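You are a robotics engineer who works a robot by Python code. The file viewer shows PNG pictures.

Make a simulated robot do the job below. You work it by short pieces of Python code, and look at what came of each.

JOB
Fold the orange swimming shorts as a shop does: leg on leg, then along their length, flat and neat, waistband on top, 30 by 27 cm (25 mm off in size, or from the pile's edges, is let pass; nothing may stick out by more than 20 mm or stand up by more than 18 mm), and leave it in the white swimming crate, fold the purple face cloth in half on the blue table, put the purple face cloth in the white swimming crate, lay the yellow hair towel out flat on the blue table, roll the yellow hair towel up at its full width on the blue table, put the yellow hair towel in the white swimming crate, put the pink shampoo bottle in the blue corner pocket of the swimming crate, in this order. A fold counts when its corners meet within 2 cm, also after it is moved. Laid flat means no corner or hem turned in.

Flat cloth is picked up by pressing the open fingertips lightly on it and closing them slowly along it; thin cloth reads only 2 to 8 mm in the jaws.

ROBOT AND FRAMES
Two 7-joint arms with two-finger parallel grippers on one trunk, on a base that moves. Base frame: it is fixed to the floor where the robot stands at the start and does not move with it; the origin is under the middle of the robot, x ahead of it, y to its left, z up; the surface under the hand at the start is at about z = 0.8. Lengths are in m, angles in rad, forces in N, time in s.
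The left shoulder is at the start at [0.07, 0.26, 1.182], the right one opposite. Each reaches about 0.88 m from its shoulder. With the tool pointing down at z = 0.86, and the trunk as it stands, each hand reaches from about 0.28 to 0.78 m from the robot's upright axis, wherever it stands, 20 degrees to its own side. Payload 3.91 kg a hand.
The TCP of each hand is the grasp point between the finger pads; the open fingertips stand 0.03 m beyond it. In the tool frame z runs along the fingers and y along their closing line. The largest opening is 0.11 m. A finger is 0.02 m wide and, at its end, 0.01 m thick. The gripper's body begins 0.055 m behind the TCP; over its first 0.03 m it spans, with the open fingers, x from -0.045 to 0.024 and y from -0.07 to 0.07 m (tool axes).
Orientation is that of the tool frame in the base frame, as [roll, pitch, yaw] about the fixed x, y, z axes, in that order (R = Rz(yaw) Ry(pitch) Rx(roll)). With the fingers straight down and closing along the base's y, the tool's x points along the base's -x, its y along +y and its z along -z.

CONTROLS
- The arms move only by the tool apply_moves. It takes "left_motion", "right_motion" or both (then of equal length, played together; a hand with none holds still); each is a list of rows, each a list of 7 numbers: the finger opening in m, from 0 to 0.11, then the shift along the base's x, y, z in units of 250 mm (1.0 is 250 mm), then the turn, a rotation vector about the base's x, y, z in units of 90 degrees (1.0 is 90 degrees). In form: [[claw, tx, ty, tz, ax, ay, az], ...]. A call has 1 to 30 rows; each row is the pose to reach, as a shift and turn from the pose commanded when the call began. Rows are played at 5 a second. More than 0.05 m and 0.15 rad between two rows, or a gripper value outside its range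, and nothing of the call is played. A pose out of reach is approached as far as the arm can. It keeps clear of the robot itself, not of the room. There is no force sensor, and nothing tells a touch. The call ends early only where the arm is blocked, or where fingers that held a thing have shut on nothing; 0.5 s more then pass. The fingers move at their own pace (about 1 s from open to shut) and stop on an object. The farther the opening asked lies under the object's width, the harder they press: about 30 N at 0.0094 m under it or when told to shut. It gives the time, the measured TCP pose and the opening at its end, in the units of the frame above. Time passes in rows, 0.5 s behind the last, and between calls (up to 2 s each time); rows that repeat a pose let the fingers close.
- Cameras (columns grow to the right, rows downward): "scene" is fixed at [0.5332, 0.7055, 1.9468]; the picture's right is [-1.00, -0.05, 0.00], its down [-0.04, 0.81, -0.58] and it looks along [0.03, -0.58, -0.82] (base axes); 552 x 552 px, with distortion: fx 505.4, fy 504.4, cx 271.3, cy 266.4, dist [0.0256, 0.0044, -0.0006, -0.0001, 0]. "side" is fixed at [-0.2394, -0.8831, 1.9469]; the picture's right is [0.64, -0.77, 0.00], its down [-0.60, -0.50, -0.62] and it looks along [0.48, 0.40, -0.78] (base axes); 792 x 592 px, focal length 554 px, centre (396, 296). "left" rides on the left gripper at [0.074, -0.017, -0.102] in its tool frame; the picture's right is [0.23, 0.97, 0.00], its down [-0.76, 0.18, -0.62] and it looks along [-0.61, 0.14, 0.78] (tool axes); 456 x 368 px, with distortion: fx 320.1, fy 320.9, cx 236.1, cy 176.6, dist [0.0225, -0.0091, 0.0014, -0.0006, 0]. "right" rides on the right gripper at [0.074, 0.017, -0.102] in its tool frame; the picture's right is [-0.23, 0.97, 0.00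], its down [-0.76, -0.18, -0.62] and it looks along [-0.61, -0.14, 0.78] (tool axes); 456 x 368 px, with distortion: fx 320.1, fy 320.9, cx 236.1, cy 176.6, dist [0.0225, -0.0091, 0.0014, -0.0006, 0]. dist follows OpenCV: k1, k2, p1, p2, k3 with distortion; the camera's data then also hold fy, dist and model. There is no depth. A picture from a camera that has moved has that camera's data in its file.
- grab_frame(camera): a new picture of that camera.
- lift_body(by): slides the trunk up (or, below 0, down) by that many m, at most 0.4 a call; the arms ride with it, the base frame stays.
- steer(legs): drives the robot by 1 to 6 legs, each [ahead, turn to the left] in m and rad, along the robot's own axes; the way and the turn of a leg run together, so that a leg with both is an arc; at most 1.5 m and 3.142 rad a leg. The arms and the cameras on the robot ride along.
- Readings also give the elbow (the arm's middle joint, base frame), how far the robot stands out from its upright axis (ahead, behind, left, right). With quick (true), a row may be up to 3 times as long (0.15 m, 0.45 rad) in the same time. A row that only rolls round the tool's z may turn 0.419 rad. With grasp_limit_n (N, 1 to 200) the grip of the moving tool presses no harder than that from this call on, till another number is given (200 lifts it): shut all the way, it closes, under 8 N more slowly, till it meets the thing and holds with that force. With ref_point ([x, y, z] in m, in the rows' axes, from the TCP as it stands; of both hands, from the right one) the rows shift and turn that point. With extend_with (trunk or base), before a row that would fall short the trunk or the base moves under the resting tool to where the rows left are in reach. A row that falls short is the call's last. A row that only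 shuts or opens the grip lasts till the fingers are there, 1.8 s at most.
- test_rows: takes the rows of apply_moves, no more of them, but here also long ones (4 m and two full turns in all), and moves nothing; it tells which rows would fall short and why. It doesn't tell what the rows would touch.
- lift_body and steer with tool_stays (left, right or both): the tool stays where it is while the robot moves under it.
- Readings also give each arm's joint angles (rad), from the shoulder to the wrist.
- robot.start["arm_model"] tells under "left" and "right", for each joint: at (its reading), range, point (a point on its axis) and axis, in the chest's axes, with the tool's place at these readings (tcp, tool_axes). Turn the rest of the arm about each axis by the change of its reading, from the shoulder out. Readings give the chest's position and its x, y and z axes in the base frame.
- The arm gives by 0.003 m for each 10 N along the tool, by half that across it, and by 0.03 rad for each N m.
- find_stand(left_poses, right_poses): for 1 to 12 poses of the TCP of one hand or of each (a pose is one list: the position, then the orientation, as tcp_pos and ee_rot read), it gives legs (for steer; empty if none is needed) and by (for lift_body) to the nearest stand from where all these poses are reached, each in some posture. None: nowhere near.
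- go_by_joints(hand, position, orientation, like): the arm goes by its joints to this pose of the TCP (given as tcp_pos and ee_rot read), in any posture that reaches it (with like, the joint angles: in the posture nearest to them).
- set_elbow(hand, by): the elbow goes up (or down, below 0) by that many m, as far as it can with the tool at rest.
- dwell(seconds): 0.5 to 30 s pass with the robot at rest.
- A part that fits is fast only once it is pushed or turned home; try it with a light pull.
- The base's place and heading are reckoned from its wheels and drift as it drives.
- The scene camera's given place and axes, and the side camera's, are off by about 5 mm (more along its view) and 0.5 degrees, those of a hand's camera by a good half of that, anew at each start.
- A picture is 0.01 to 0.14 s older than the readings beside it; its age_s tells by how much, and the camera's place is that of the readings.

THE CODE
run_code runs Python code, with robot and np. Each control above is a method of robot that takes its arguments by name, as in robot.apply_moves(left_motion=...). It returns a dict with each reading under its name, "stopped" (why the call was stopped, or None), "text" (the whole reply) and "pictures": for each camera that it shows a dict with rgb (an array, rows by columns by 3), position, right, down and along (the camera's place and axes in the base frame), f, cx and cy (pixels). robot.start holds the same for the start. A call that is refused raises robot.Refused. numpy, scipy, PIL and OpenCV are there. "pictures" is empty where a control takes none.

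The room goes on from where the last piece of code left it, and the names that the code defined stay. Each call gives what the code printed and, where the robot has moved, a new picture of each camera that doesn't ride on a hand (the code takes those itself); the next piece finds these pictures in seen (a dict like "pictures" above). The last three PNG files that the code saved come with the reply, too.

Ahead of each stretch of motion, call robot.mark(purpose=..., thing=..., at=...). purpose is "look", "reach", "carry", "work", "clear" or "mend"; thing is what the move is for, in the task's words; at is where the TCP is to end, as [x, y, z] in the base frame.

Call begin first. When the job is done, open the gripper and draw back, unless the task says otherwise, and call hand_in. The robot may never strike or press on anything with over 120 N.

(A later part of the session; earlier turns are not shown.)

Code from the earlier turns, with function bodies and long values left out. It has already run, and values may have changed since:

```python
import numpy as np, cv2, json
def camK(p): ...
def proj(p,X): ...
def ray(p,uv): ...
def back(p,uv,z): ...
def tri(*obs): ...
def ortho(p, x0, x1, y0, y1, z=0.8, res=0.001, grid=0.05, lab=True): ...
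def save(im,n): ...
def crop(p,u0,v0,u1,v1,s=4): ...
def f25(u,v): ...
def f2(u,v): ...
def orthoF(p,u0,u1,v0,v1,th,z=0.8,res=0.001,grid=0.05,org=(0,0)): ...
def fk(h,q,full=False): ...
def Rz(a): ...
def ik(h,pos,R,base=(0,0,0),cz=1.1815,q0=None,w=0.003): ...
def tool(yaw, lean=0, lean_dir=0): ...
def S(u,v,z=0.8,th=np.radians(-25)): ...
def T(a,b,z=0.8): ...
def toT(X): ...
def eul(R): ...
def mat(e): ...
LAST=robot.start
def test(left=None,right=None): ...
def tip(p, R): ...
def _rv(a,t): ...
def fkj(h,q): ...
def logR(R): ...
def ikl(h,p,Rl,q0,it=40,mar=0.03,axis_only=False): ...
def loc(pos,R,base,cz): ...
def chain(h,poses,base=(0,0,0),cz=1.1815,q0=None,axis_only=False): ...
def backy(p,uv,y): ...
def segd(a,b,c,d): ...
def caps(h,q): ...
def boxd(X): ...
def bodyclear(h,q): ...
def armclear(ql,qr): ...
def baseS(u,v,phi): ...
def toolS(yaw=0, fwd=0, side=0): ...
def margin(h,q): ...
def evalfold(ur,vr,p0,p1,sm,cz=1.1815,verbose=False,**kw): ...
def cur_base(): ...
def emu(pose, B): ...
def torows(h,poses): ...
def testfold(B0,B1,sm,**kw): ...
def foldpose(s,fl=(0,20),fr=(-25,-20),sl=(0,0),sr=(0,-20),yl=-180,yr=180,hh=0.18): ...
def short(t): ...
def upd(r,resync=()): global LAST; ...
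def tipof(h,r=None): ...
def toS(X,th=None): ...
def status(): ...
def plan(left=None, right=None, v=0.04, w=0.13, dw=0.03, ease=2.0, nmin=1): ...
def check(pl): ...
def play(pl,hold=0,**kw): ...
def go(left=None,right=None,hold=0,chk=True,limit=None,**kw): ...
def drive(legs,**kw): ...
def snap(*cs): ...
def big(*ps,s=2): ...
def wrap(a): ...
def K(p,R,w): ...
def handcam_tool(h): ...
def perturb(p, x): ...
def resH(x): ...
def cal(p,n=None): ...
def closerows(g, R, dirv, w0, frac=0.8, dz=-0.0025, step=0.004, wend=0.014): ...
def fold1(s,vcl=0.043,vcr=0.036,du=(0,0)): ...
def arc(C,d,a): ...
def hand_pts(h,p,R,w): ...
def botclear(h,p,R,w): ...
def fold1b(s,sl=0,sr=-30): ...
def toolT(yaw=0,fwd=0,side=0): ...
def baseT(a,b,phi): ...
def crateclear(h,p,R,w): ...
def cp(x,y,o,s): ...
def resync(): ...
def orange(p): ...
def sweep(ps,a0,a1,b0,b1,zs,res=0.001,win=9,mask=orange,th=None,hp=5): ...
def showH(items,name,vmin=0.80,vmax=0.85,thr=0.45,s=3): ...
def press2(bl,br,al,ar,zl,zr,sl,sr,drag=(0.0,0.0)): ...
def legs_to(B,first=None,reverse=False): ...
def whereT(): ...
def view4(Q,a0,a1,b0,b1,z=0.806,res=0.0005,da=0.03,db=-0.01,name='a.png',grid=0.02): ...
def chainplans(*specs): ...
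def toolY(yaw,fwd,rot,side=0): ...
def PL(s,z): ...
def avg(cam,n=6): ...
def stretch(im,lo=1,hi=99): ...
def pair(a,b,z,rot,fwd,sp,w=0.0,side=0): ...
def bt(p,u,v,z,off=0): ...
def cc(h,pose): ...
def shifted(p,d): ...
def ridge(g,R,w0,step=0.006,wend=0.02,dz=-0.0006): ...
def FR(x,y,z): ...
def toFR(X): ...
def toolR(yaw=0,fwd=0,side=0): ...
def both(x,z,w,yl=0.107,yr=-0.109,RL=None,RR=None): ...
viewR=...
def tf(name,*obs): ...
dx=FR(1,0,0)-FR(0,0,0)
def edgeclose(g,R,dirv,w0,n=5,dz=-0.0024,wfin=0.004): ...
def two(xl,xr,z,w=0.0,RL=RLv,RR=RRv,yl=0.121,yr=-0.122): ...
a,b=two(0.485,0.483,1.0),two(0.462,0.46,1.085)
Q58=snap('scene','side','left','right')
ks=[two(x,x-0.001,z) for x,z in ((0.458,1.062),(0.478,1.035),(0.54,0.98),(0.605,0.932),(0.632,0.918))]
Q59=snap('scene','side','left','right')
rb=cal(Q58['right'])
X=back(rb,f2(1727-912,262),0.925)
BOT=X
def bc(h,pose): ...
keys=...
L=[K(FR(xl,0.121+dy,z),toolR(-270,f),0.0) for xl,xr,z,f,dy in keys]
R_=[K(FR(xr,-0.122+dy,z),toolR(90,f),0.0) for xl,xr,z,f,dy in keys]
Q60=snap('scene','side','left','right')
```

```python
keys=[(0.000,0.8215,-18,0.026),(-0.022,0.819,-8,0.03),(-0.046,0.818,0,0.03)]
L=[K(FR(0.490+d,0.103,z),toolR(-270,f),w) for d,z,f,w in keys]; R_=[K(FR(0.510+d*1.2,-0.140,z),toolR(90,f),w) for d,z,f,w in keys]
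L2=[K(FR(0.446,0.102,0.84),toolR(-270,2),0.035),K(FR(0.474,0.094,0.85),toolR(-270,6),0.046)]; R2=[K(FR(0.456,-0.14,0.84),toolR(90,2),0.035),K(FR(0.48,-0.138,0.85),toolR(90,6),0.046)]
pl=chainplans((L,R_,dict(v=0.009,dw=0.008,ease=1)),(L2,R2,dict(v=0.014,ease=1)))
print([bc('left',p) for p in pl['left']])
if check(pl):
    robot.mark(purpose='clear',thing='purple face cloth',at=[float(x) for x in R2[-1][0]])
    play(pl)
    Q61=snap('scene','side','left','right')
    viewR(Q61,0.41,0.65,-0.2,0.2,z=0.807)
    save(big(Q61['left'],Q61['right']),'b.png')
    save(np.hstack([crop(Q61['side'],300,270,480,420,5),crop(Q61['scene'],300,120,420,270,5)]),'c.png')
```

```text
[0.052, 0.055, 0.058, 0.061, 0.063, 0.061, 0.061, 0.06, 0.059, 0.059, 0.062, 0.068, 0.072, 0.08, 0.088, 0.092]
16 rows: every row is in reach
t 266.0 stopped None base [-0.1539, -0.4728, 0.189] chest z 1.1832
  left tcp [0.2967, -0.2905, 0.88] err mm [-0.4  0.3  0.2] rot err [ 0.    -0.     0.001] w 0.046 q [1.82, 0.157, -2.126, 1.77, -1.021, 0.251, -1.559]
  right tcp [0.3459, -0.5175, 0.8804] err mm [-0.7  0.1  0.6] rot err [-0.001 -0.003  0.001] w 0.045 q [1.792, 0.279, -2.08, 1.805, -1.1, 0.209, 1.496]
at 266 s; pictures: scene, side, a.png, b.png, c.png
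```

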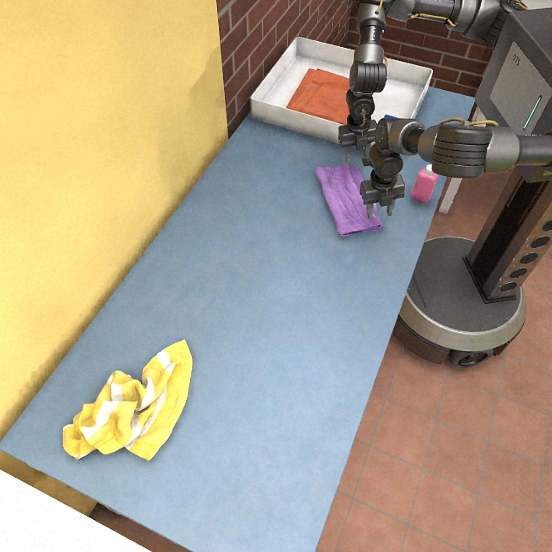

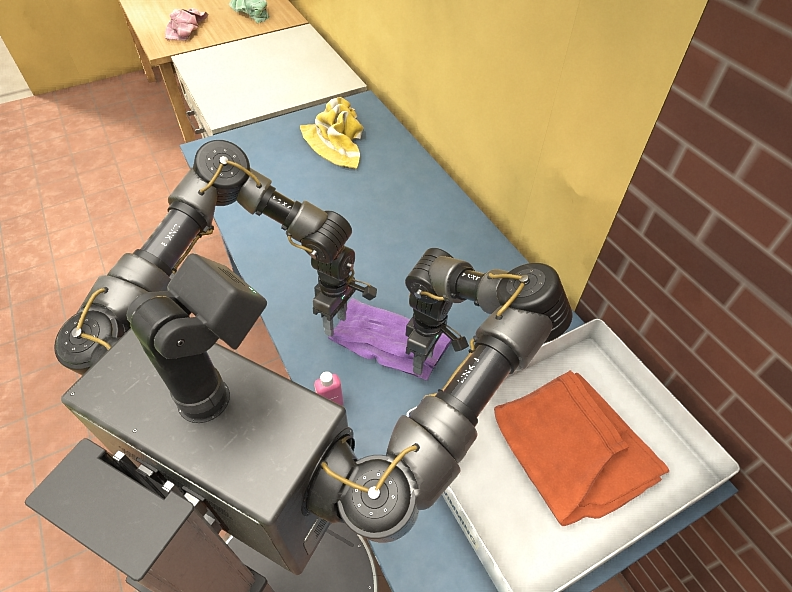

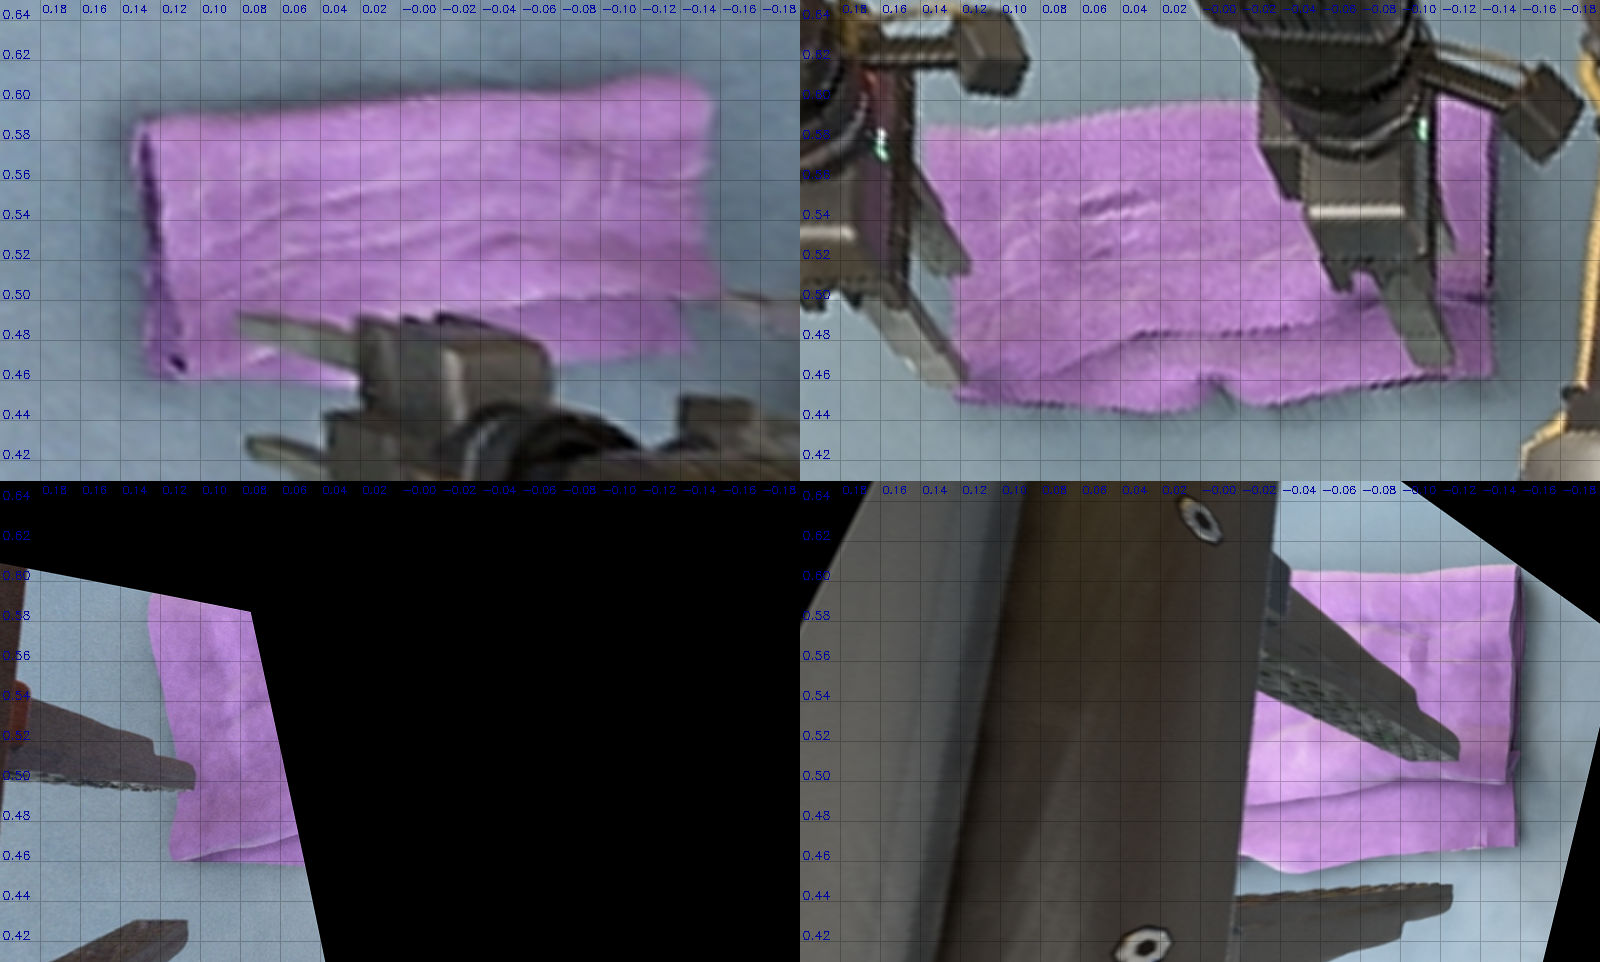

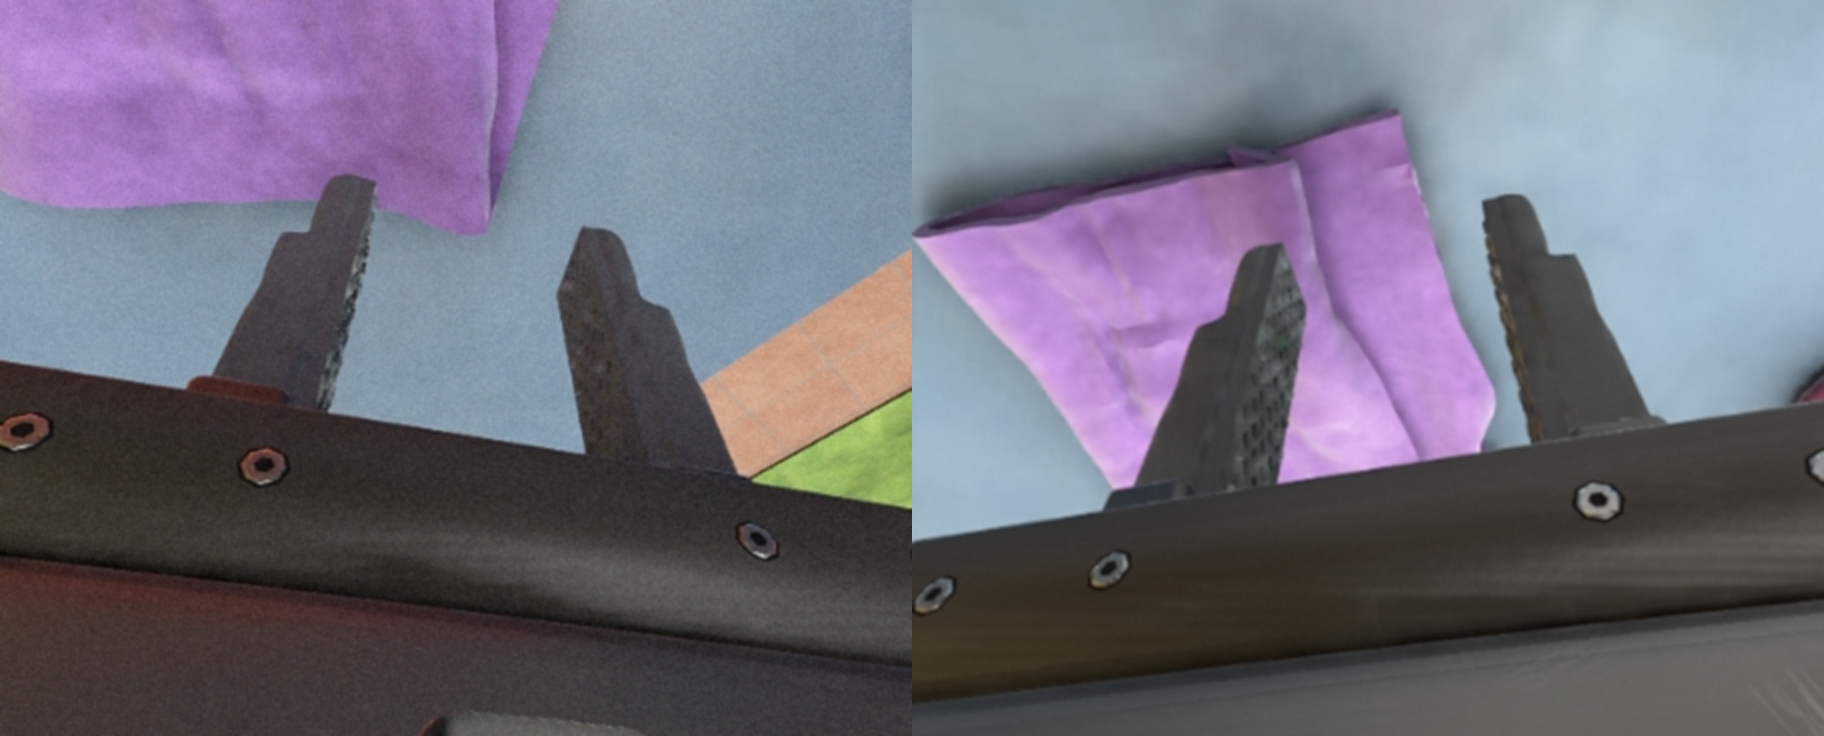

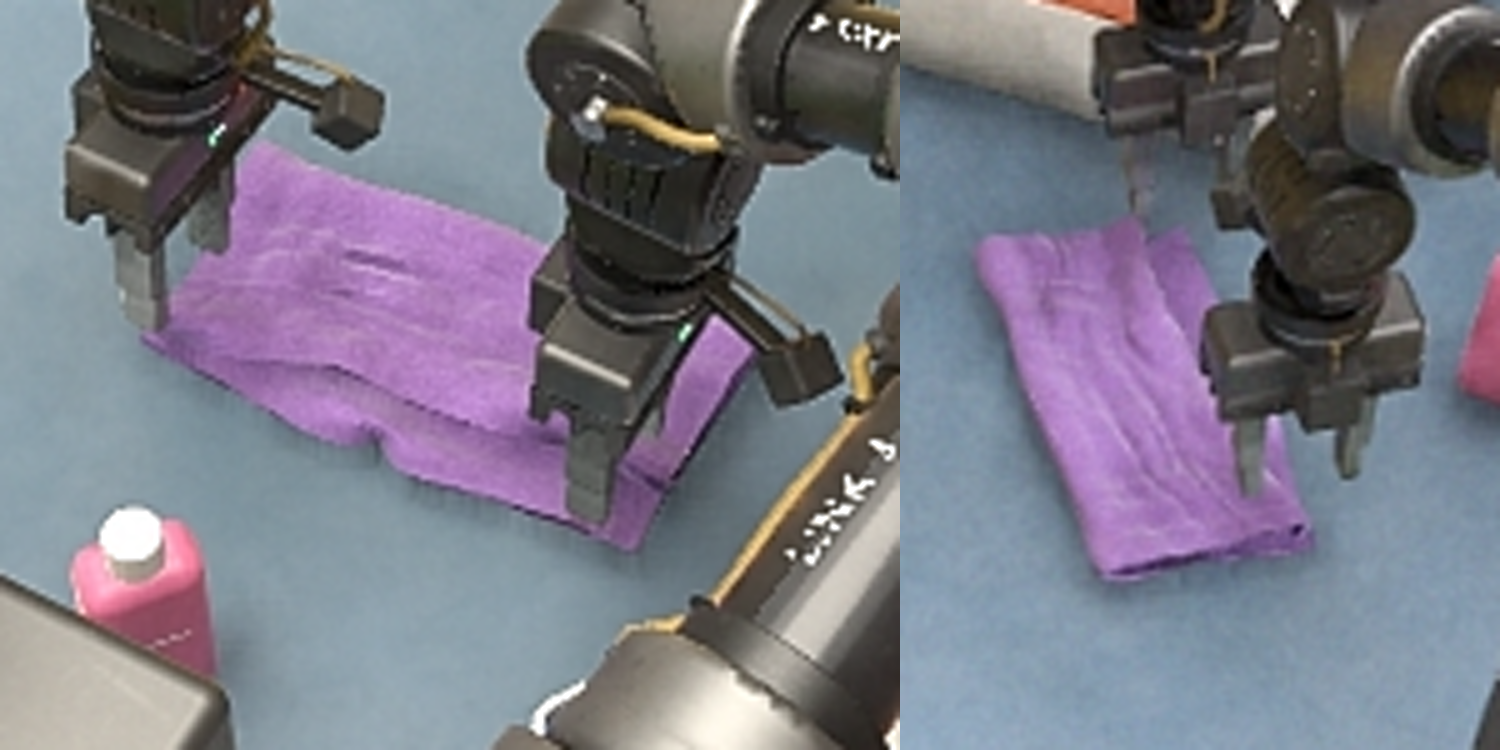

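```python
sd=avg('side',4); sc=avg('scene',6); rt=avg('right',3); lf=avg('left',3)
save(np.hstack([crop(sc,355,205,395,245,20),crop(sd,315,315,355,355,20)]),'a.png')
save(np.hstack([crop(rt,130,35,290,195,5),crop(lf,150,0,310,160,5)]),'b.png')
save(np.hstack([crop(sd,405,345,445,385,20),crop(sc,330,150,370,190,20)]),'c.png')
```

```text
at 266 s; pictures: a.png, b.png, c.png
```

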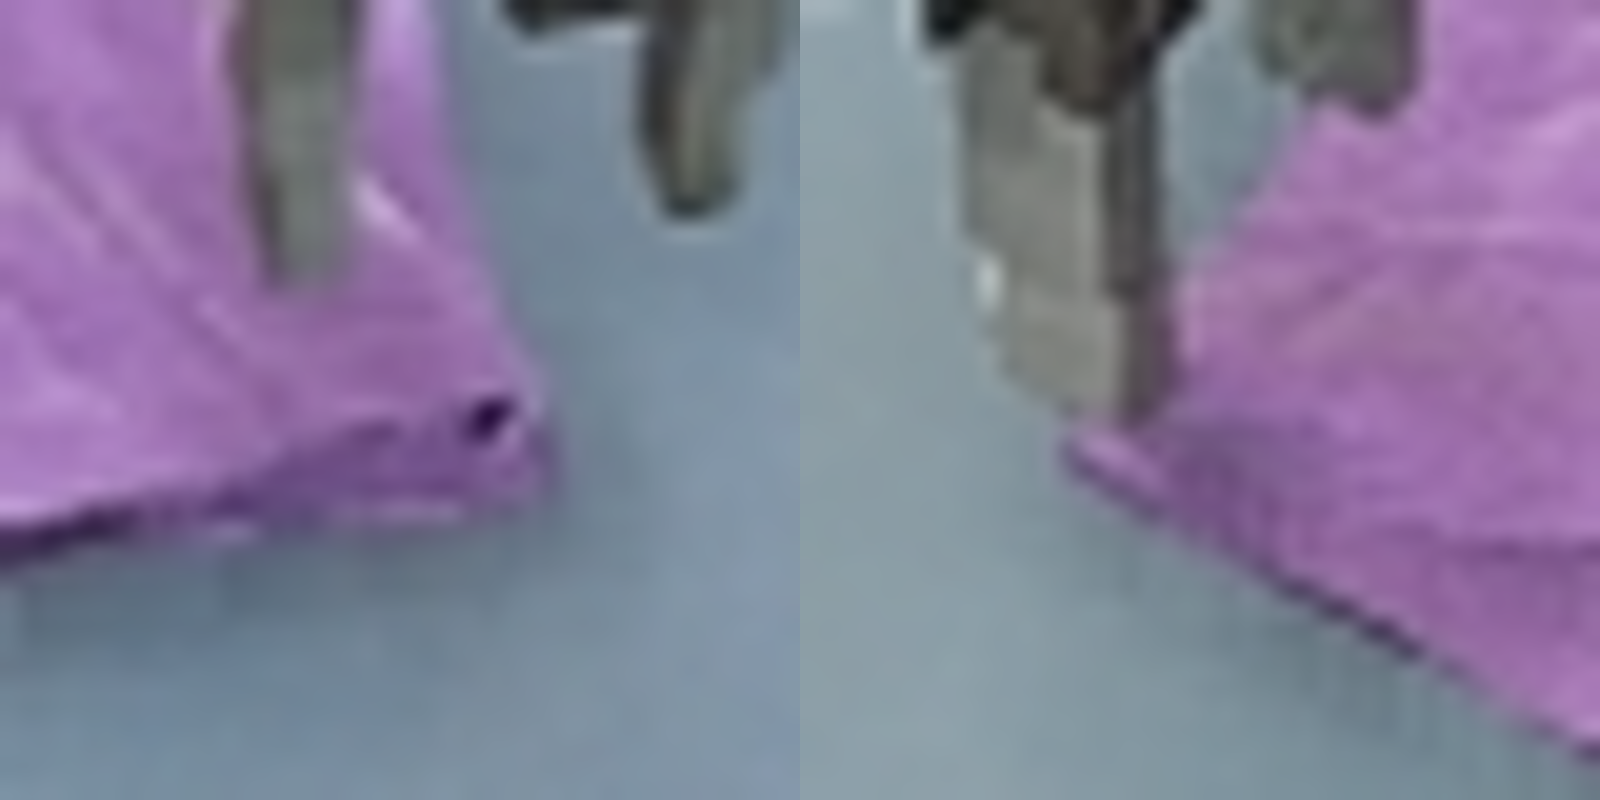

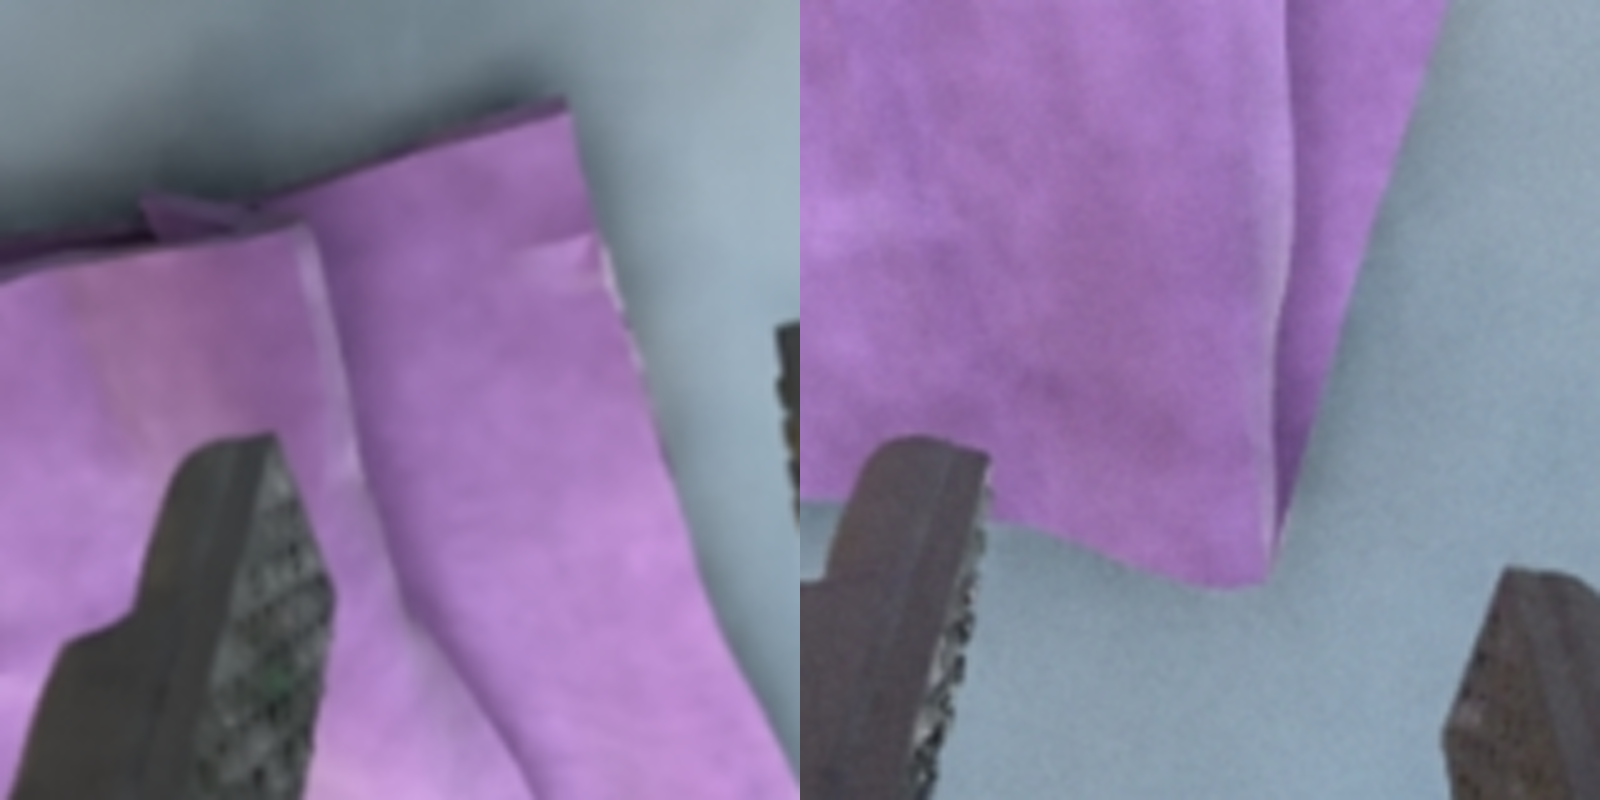

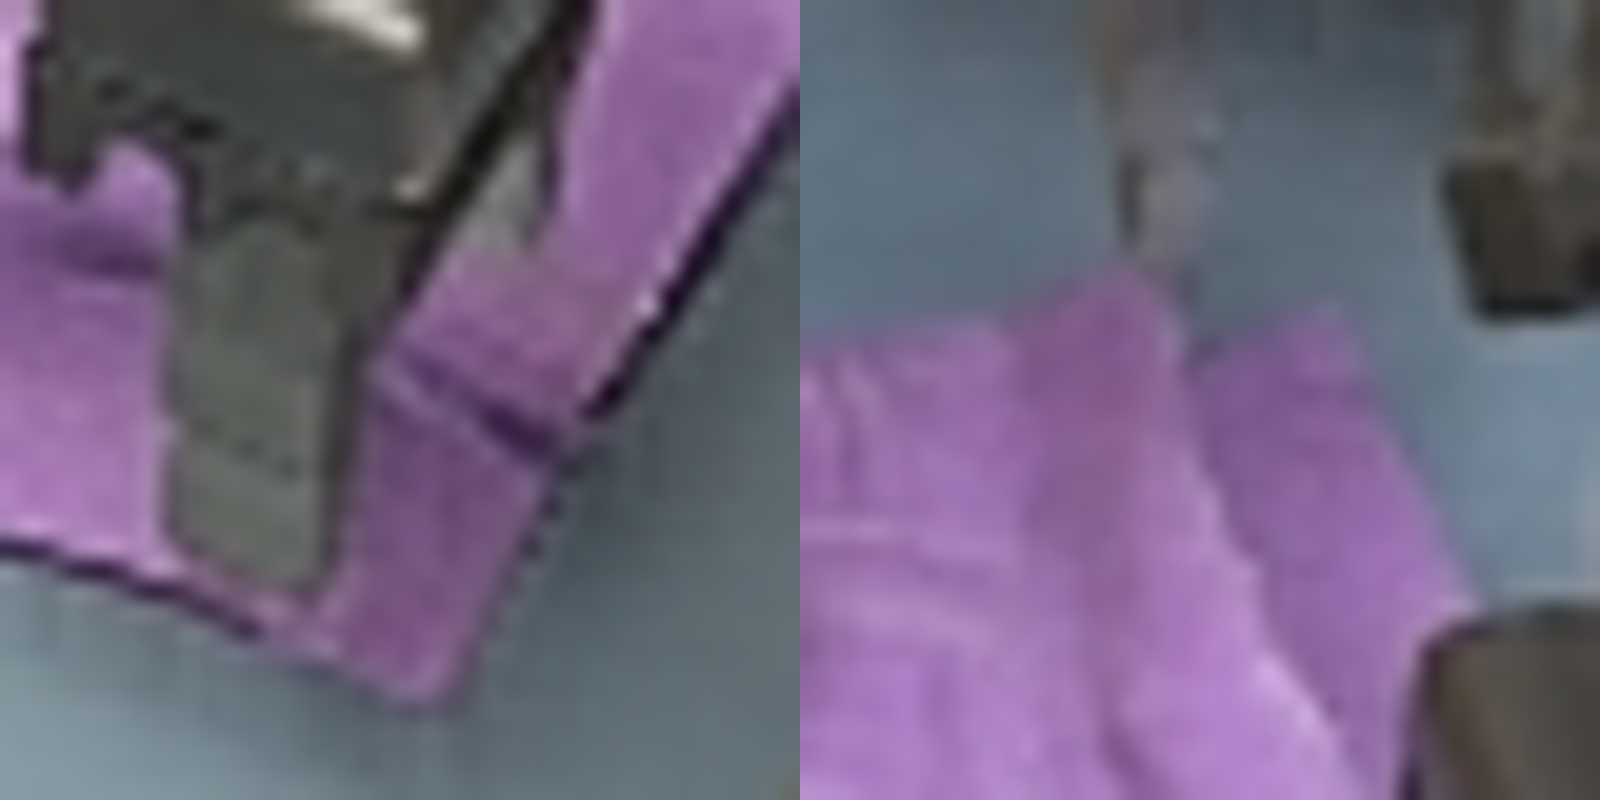

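```python
RLa=toolR(-270,-7); RRa=toolR(90,-4.5); wl,wr=0.034,0.032
gl=FR(0.487-wl/2,0.097,0.8085); gr=FR(0.523-wr/2,-0.141,0.8075)
pl=chainplans(([K(gl+[0,0,0.022],RLa,wl),K(gl+[0,0,-0.001],RLa,wl)],[K(gr+[0,0,0.022],RRa,wr),K(gr+[0,0,-0.001],RRa,wr)],dict(v=0.012,ease=1.5)))
pl['left']+=edgeclose(gl,RLa,dx,wl,n=4,dz=-0.0016,wfin=0.006); pl['right']+=edgeclose(gr,RRa,dx,wr,n=4,dz=-0.0014,wfin=0.006)
print(min(bc('left',p) for p in pl['left']))
if check(pl):
    robot.mark(purpose='mend',thing='purple face cloth',at=[float(x) for x in pl['right'][-1][0]])
    play(pl)
    Q62=snap('left','right')
    if min(LAST['left_width'],LAST['right_width'])>0.002:
        go([K(FR(0.490,0.097,0.855),toolR(-270,-3),0.0)],[K(FR(0.522,-0.141,0.855),toolR(90,-2),0.0)],v=0.014,ease=1.2)
    Q63=snap('scene','side','left','right')
    save(np.vstack([big(Q62['left'],Q62['right']),big(Q63['left'],Q63['right'])]),'b.png')
    save(np.hstack([crop(Q63['side'],300,270,480,420,5),crop(Q63['scene'],300,120,420,270,5)]),'c.png')
```

```text
0.06
13 rows: every row is in reach
t 269.0 stopped None base [-0.1539, -0.4729, 0.189] chest z 1.1824
  left tcp [0.2986, -0.2871, 0.8381] err mm [-1.1  0.2  0.6] rot err [-0.005 -0.002 -0.   ] w 0.0067 q [1.754, 0.152, -2.168, 1.883, -0.984, -0.115, -1.466]
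  right tcp [0.3799, -0.5137, 0.8378] err mm [-1.1  0.3  1. ] rot err [-0.004 -0.003  0.003] w 0.0067 q [1.724, 0.265, -2.14, 1.763, -1.021, -0.031, 1.47]
5 rows: every row is in reach
t 270.4 stopped None base [-0.1539, -0.4728, 0.189] chest z 1.1833
  left tcp [0.3073, -0.286, 0.8847] err mm [-0.3 -0.1 -0.3] rot err [-0.002 -0.002 -0.   ] w 0.0066 q [1.847, 0.166, -2.129, 1.857, -1.011, 0.072, -1.496]
  right tcp [0.3839, -0.5132, 0.8852] err mm [-0.4  0.3  0.2] rot err [-0.004  0.003  0.003] w 0.0061 q [1.806, 0.278, -2.091, 1.761, -1.084, 0.108, 1.457]
at 271 s; pictures: scene, side, b.png, c.png
```

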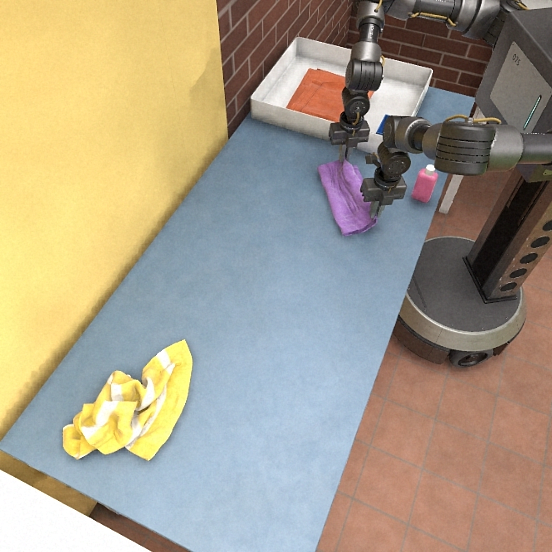

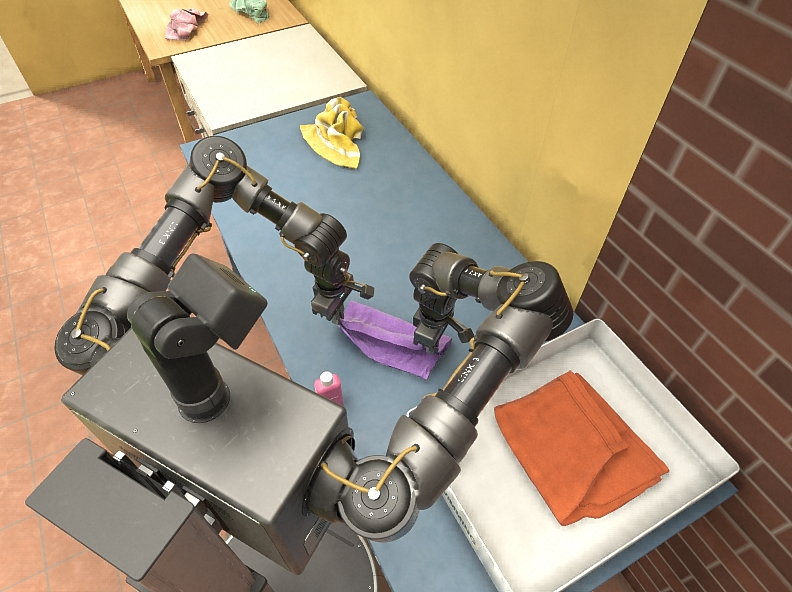

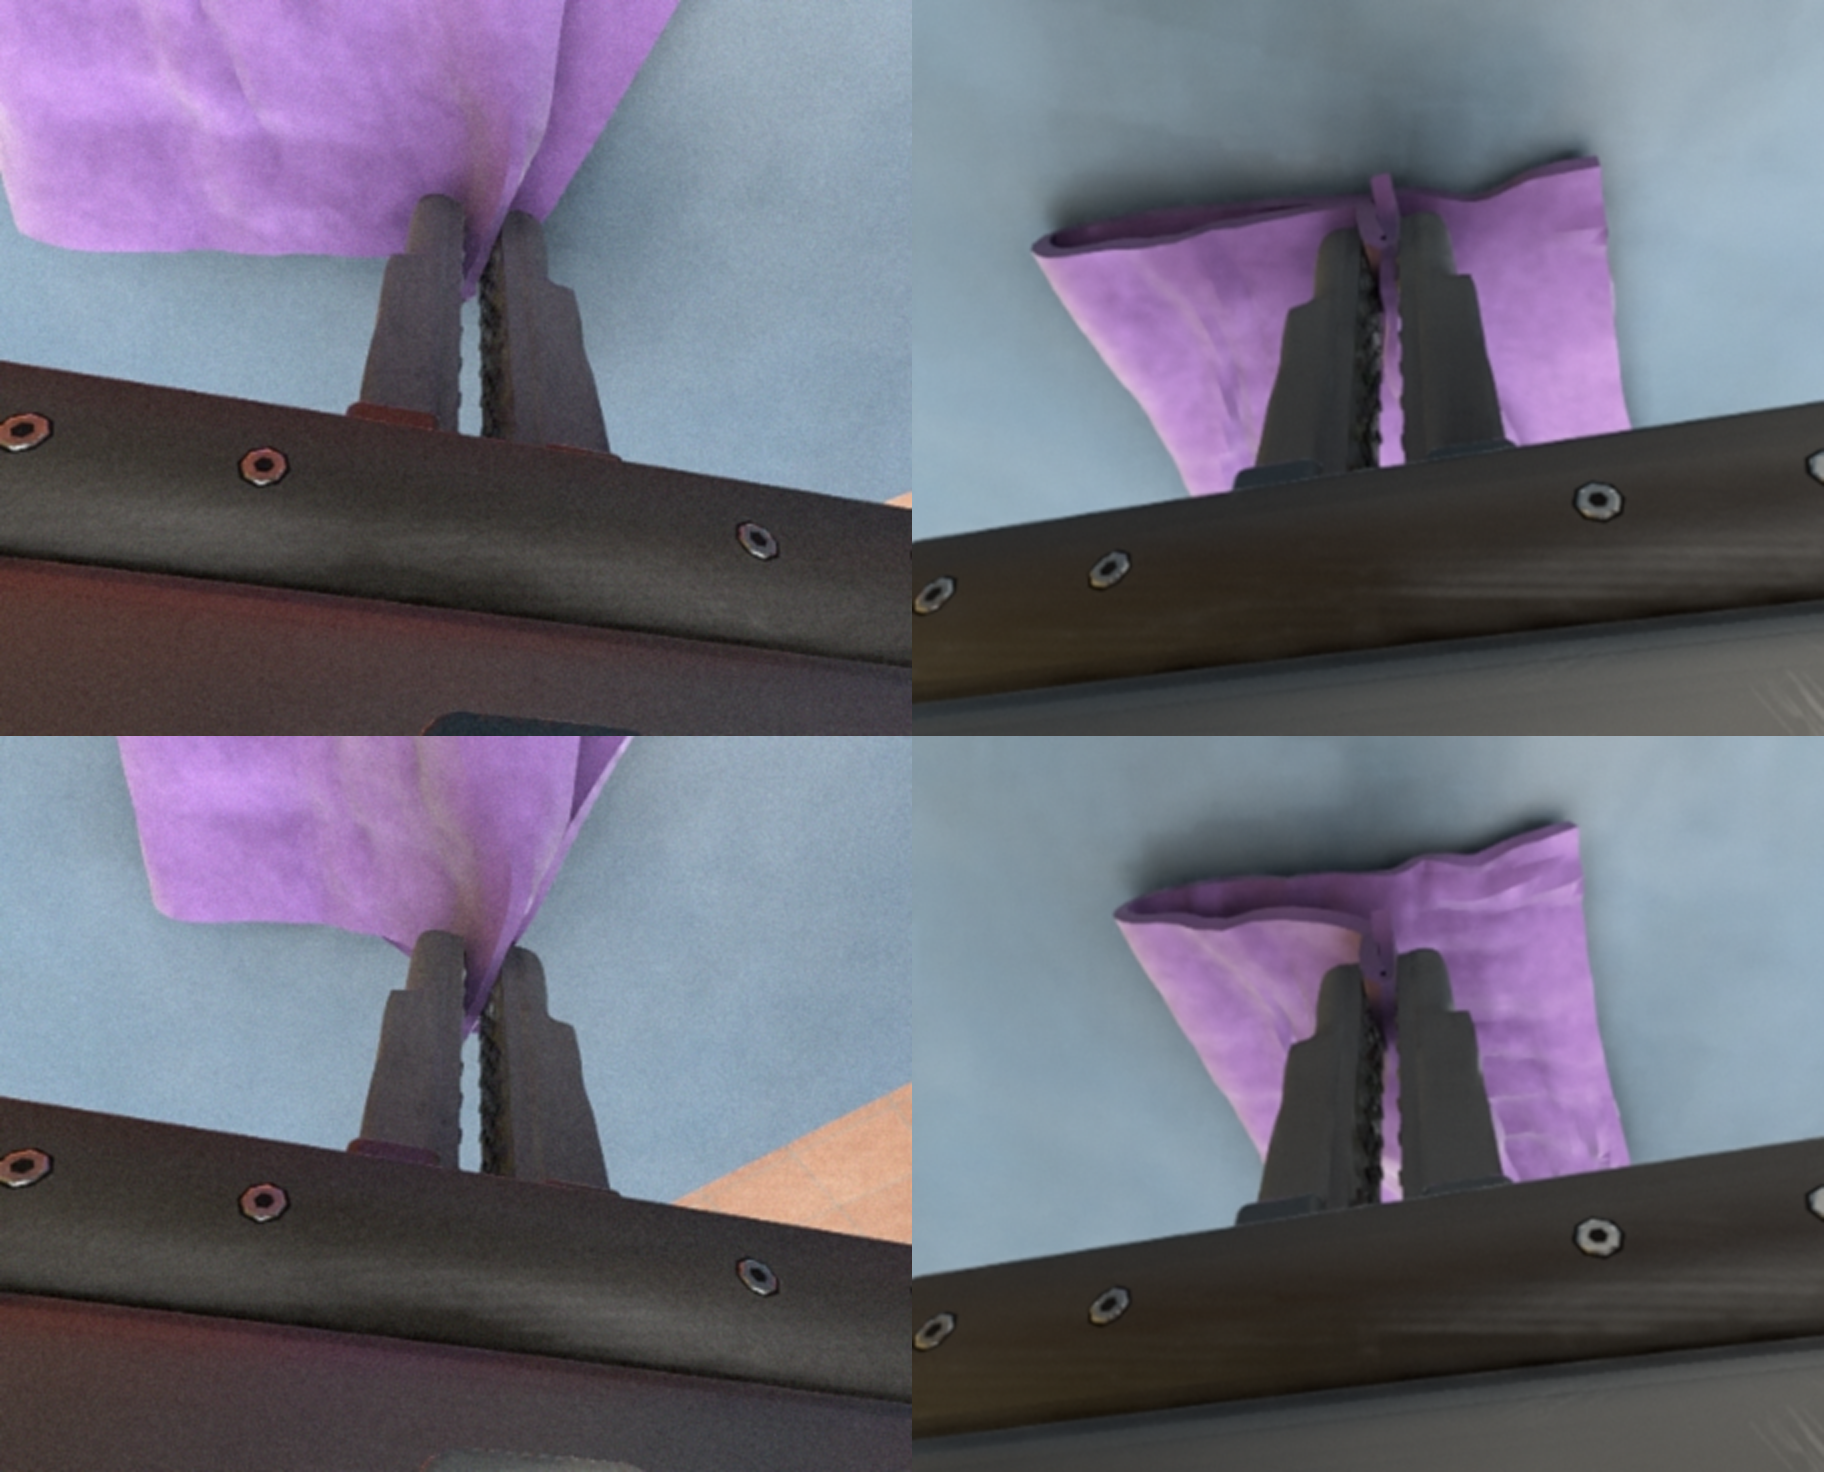

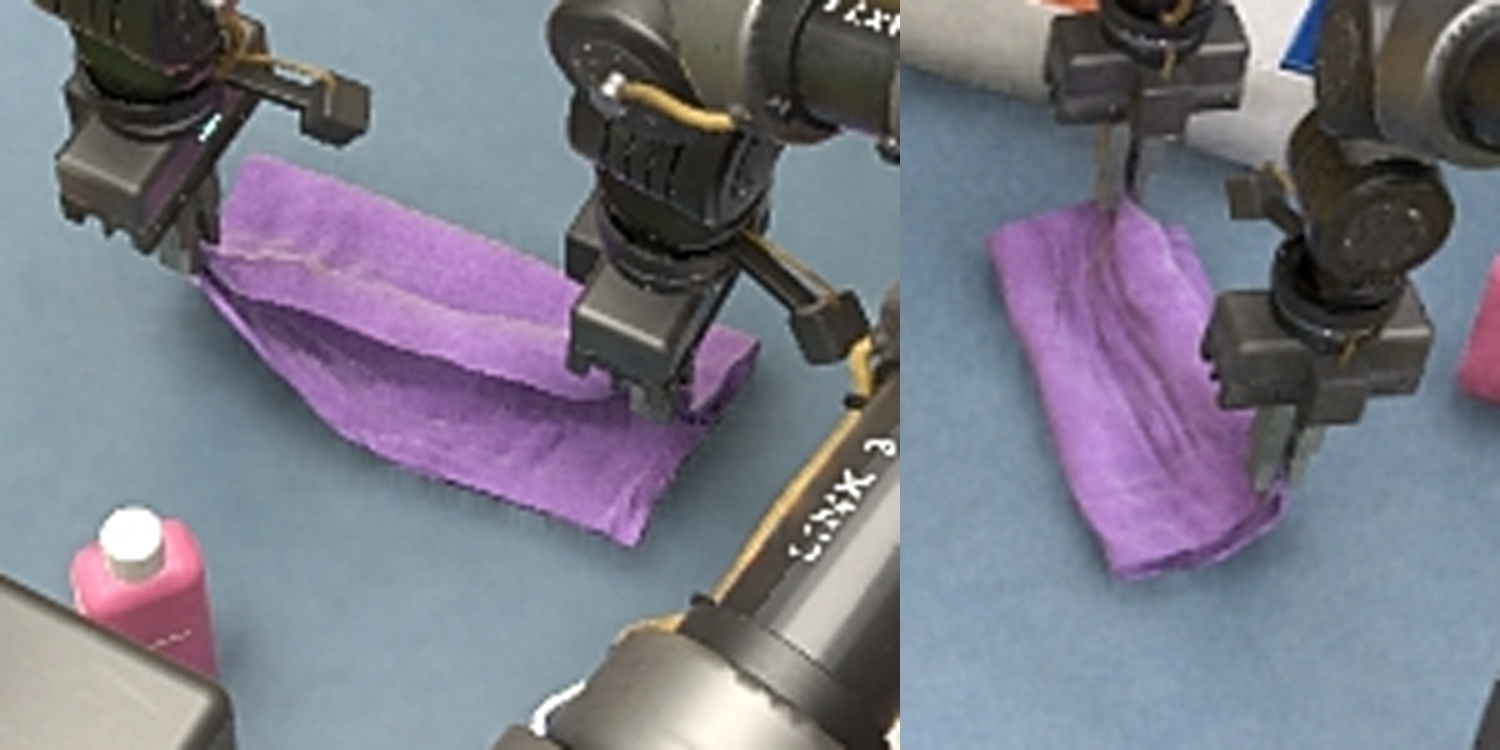

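```python
r63=cal(Q63['right']); print('lower right corner',toFR(back(r63,f2(1577-912,823-736),0.804)).round(4))
L=[K(FR(0.488,0.097,0.845),toolR(-270,-6),0.0),K(FR(0.486,0.097,0.828),toolR(-270,-10),0.0),K(FR(0.485,0.097,0.8135),toolR(-270,-10),0.0)]
R_=[K(FR(0.503,-0.142,0.85),toolR(90,-8),0.0),K(FR(0.484,-0.143,0.835),toolR(90,-12),0.0),K(FR(0.479,-0.143,0.8155),toolR(90,-12),0.0)]
robot.mark(purpose='work',thing='purple face cloth',at=[float(x) for x in R_[-1][0]])
go(L,R_,v=0.011,ease=1.5)
Q64=snap('scene','side','left','right')
viewR(Q64,0.41,0.65,-0.2,0.2,z=0.805)
save(big(Q64['left'],Q64['right']),'b.png')
```

```text
lower right corner [ 0.467 -0.155  0.804]
8 rows: every row is in reach
t 272.7 stopped None base [-0.1539, -0.4728, 0.189] chest z 1.1817
  left tcp [0.2992, -0.2877, 0.8438] err mm [ 0.1 -0.3  0.8] rot err [-0.002 -0.    -0.   ] w 0.0066 q [1.77, 0.145, -2.171, 1.923, -0.993, -0.171, -1.426]
  right tcp [0.3365, -0.5247, 0.8451] err mm [-0.8 -0.3  0.3] rot err [0.004 0.001 0.005] w 0.006 q [1.744, 0.288, -2.138, 2.039, -1.056, -0.283, 1.688]
at 273 s; pictures: scene, side, a.png, b.png
```

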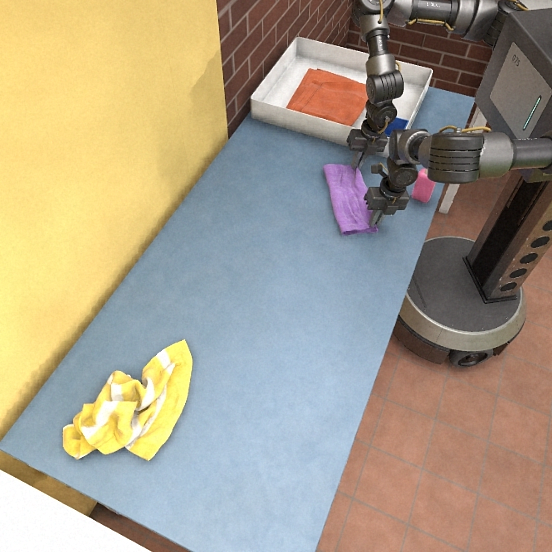

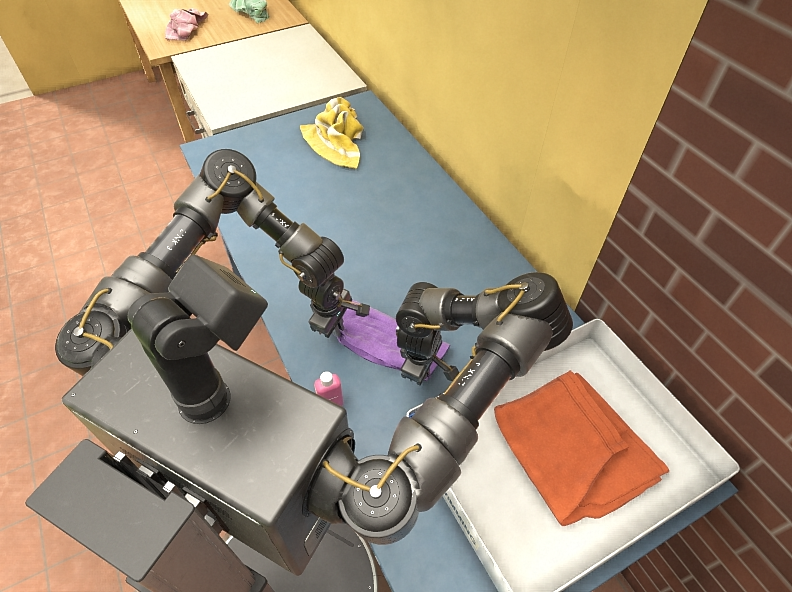

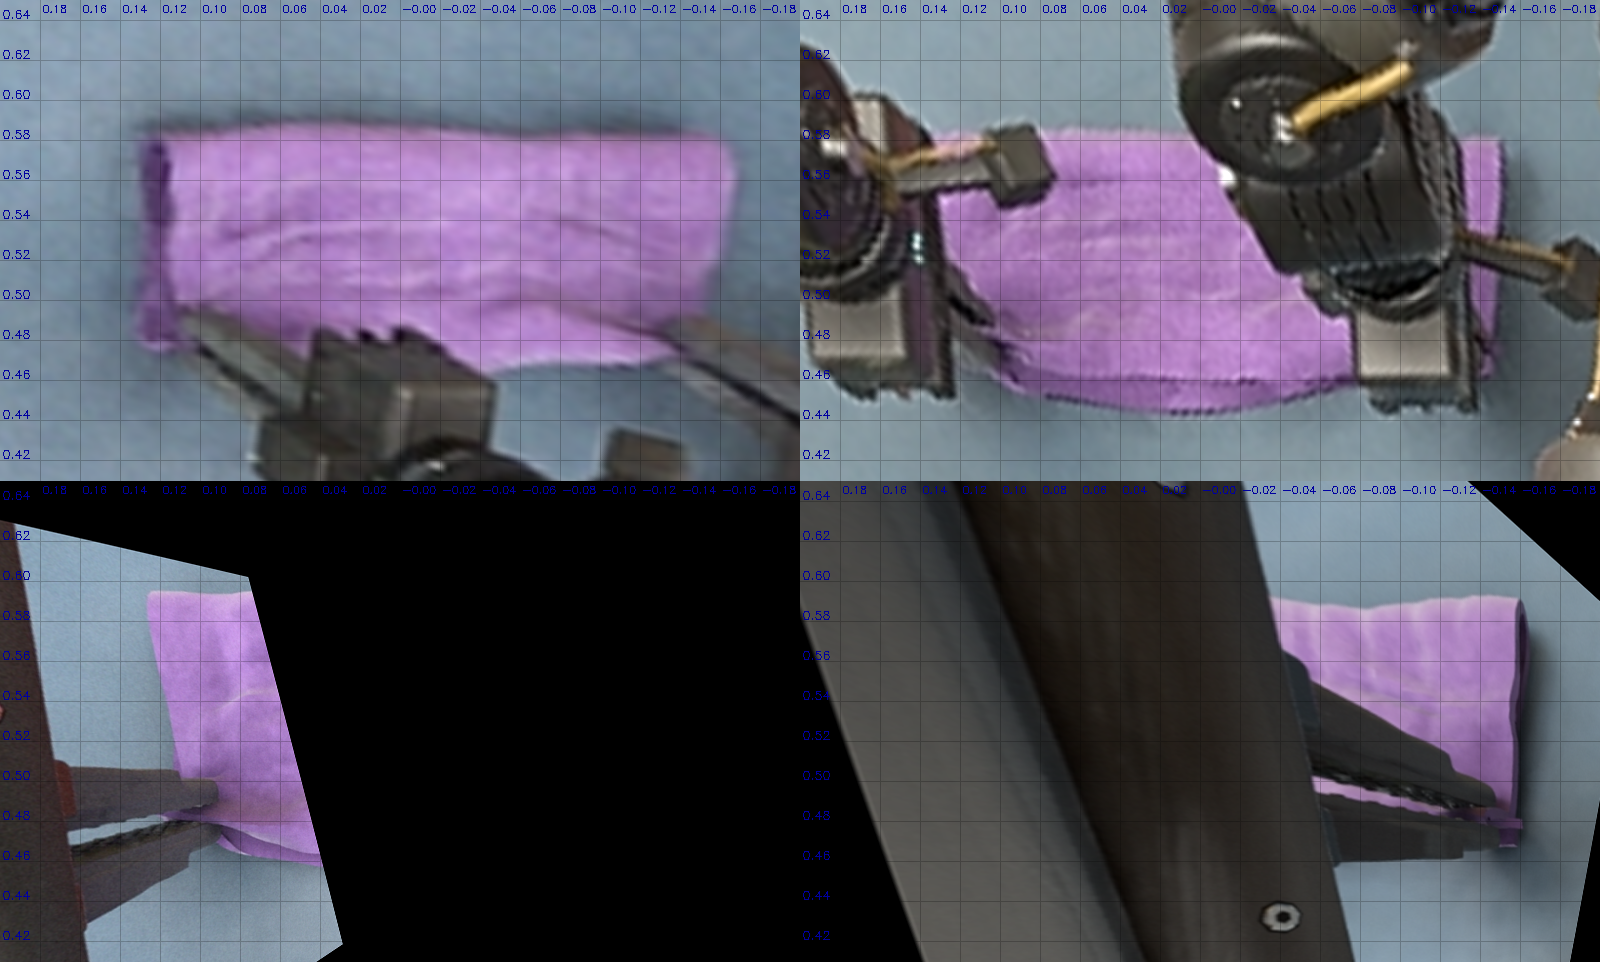

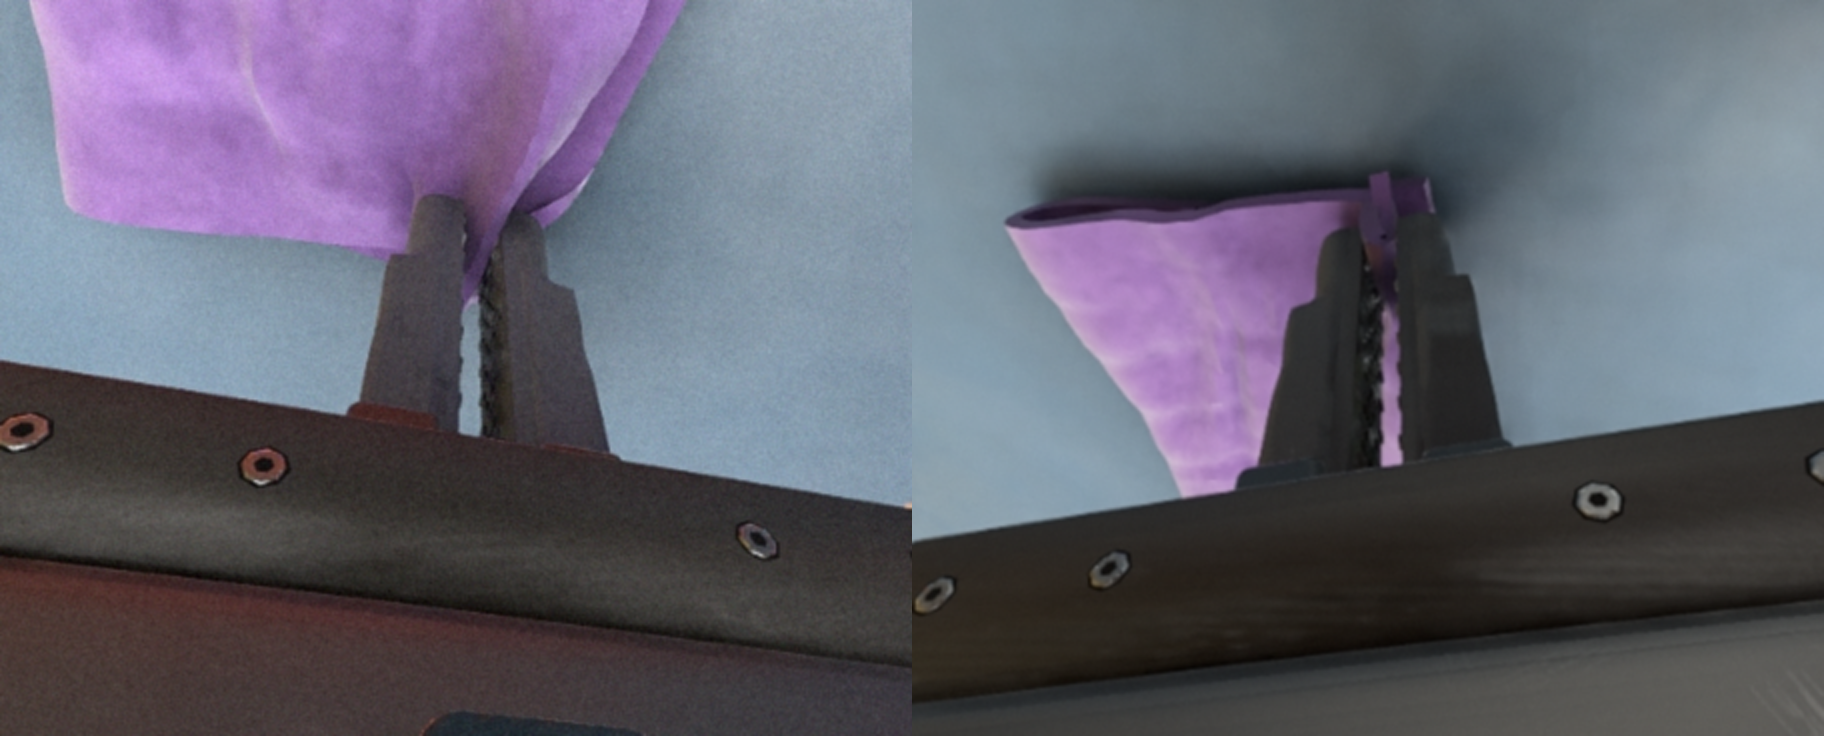

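```python
L=[K(FR(0.473,0.097,0.8145),toolR(-270,-3),0.03),K(FR(0.462,0.097,0.822),toolR(-270,0),0.032),K(FR(0.466,0.097,0.845),toolR(-270,4),0.04)]
R_=[K(FR(0.467,-0.143,0.816),toolR(90,-4),0.03),K(FR(0.456,-0.143,0.823),toolR(90,0),0.032),K(FR(0.466,-0.141,0.845),toolR(90,4),0.04)]
robot.mark(purpose='clear',thing='purple face cloth',at=[float(x) for x in R_[-1][0]])
go(L,R_,v=0.009,dw=0.008,ease=1.2)
Q65=snap('scene','side','left','right')
viewR(Q65,0.41,0.65,-0.2,0.2,z=0.807)
sd=avg('side',3); sc=avg('scene',5)
save(big(Q65['left'],Q65['right']),'b.png')
save(np.hstack([crop(sc,355,205,395,245,20),crop(sd,405,345,445,385,20)]),'c.png')
```

```text
10 rows: every row is in reach
t 275.2 stopped None base [-0.1539, -0.4728, 0.189] chest z 1.1822
  left tcp [0.287, -0.2899, 0.8751] err mm [-0.6 -0.3  0.2] rot err [-0.002 -0.006 -0.002] w 0.0389 q [1.822, 0.169, -2.128, 1.841, -1.007, 0.175, -1.513]
  right tcp [0.3323, -0.5234, 0.8753] err mm [-0.  -0.1  0.4] rot err [ 0.001 -0.005  0.001] w 0.0389 q [1.798, 0.295, -2.093, 1.895, -1.077, 0.133, 1.562]
at 275 s; pictures: scene, side, a.png, b.png, c.png
```

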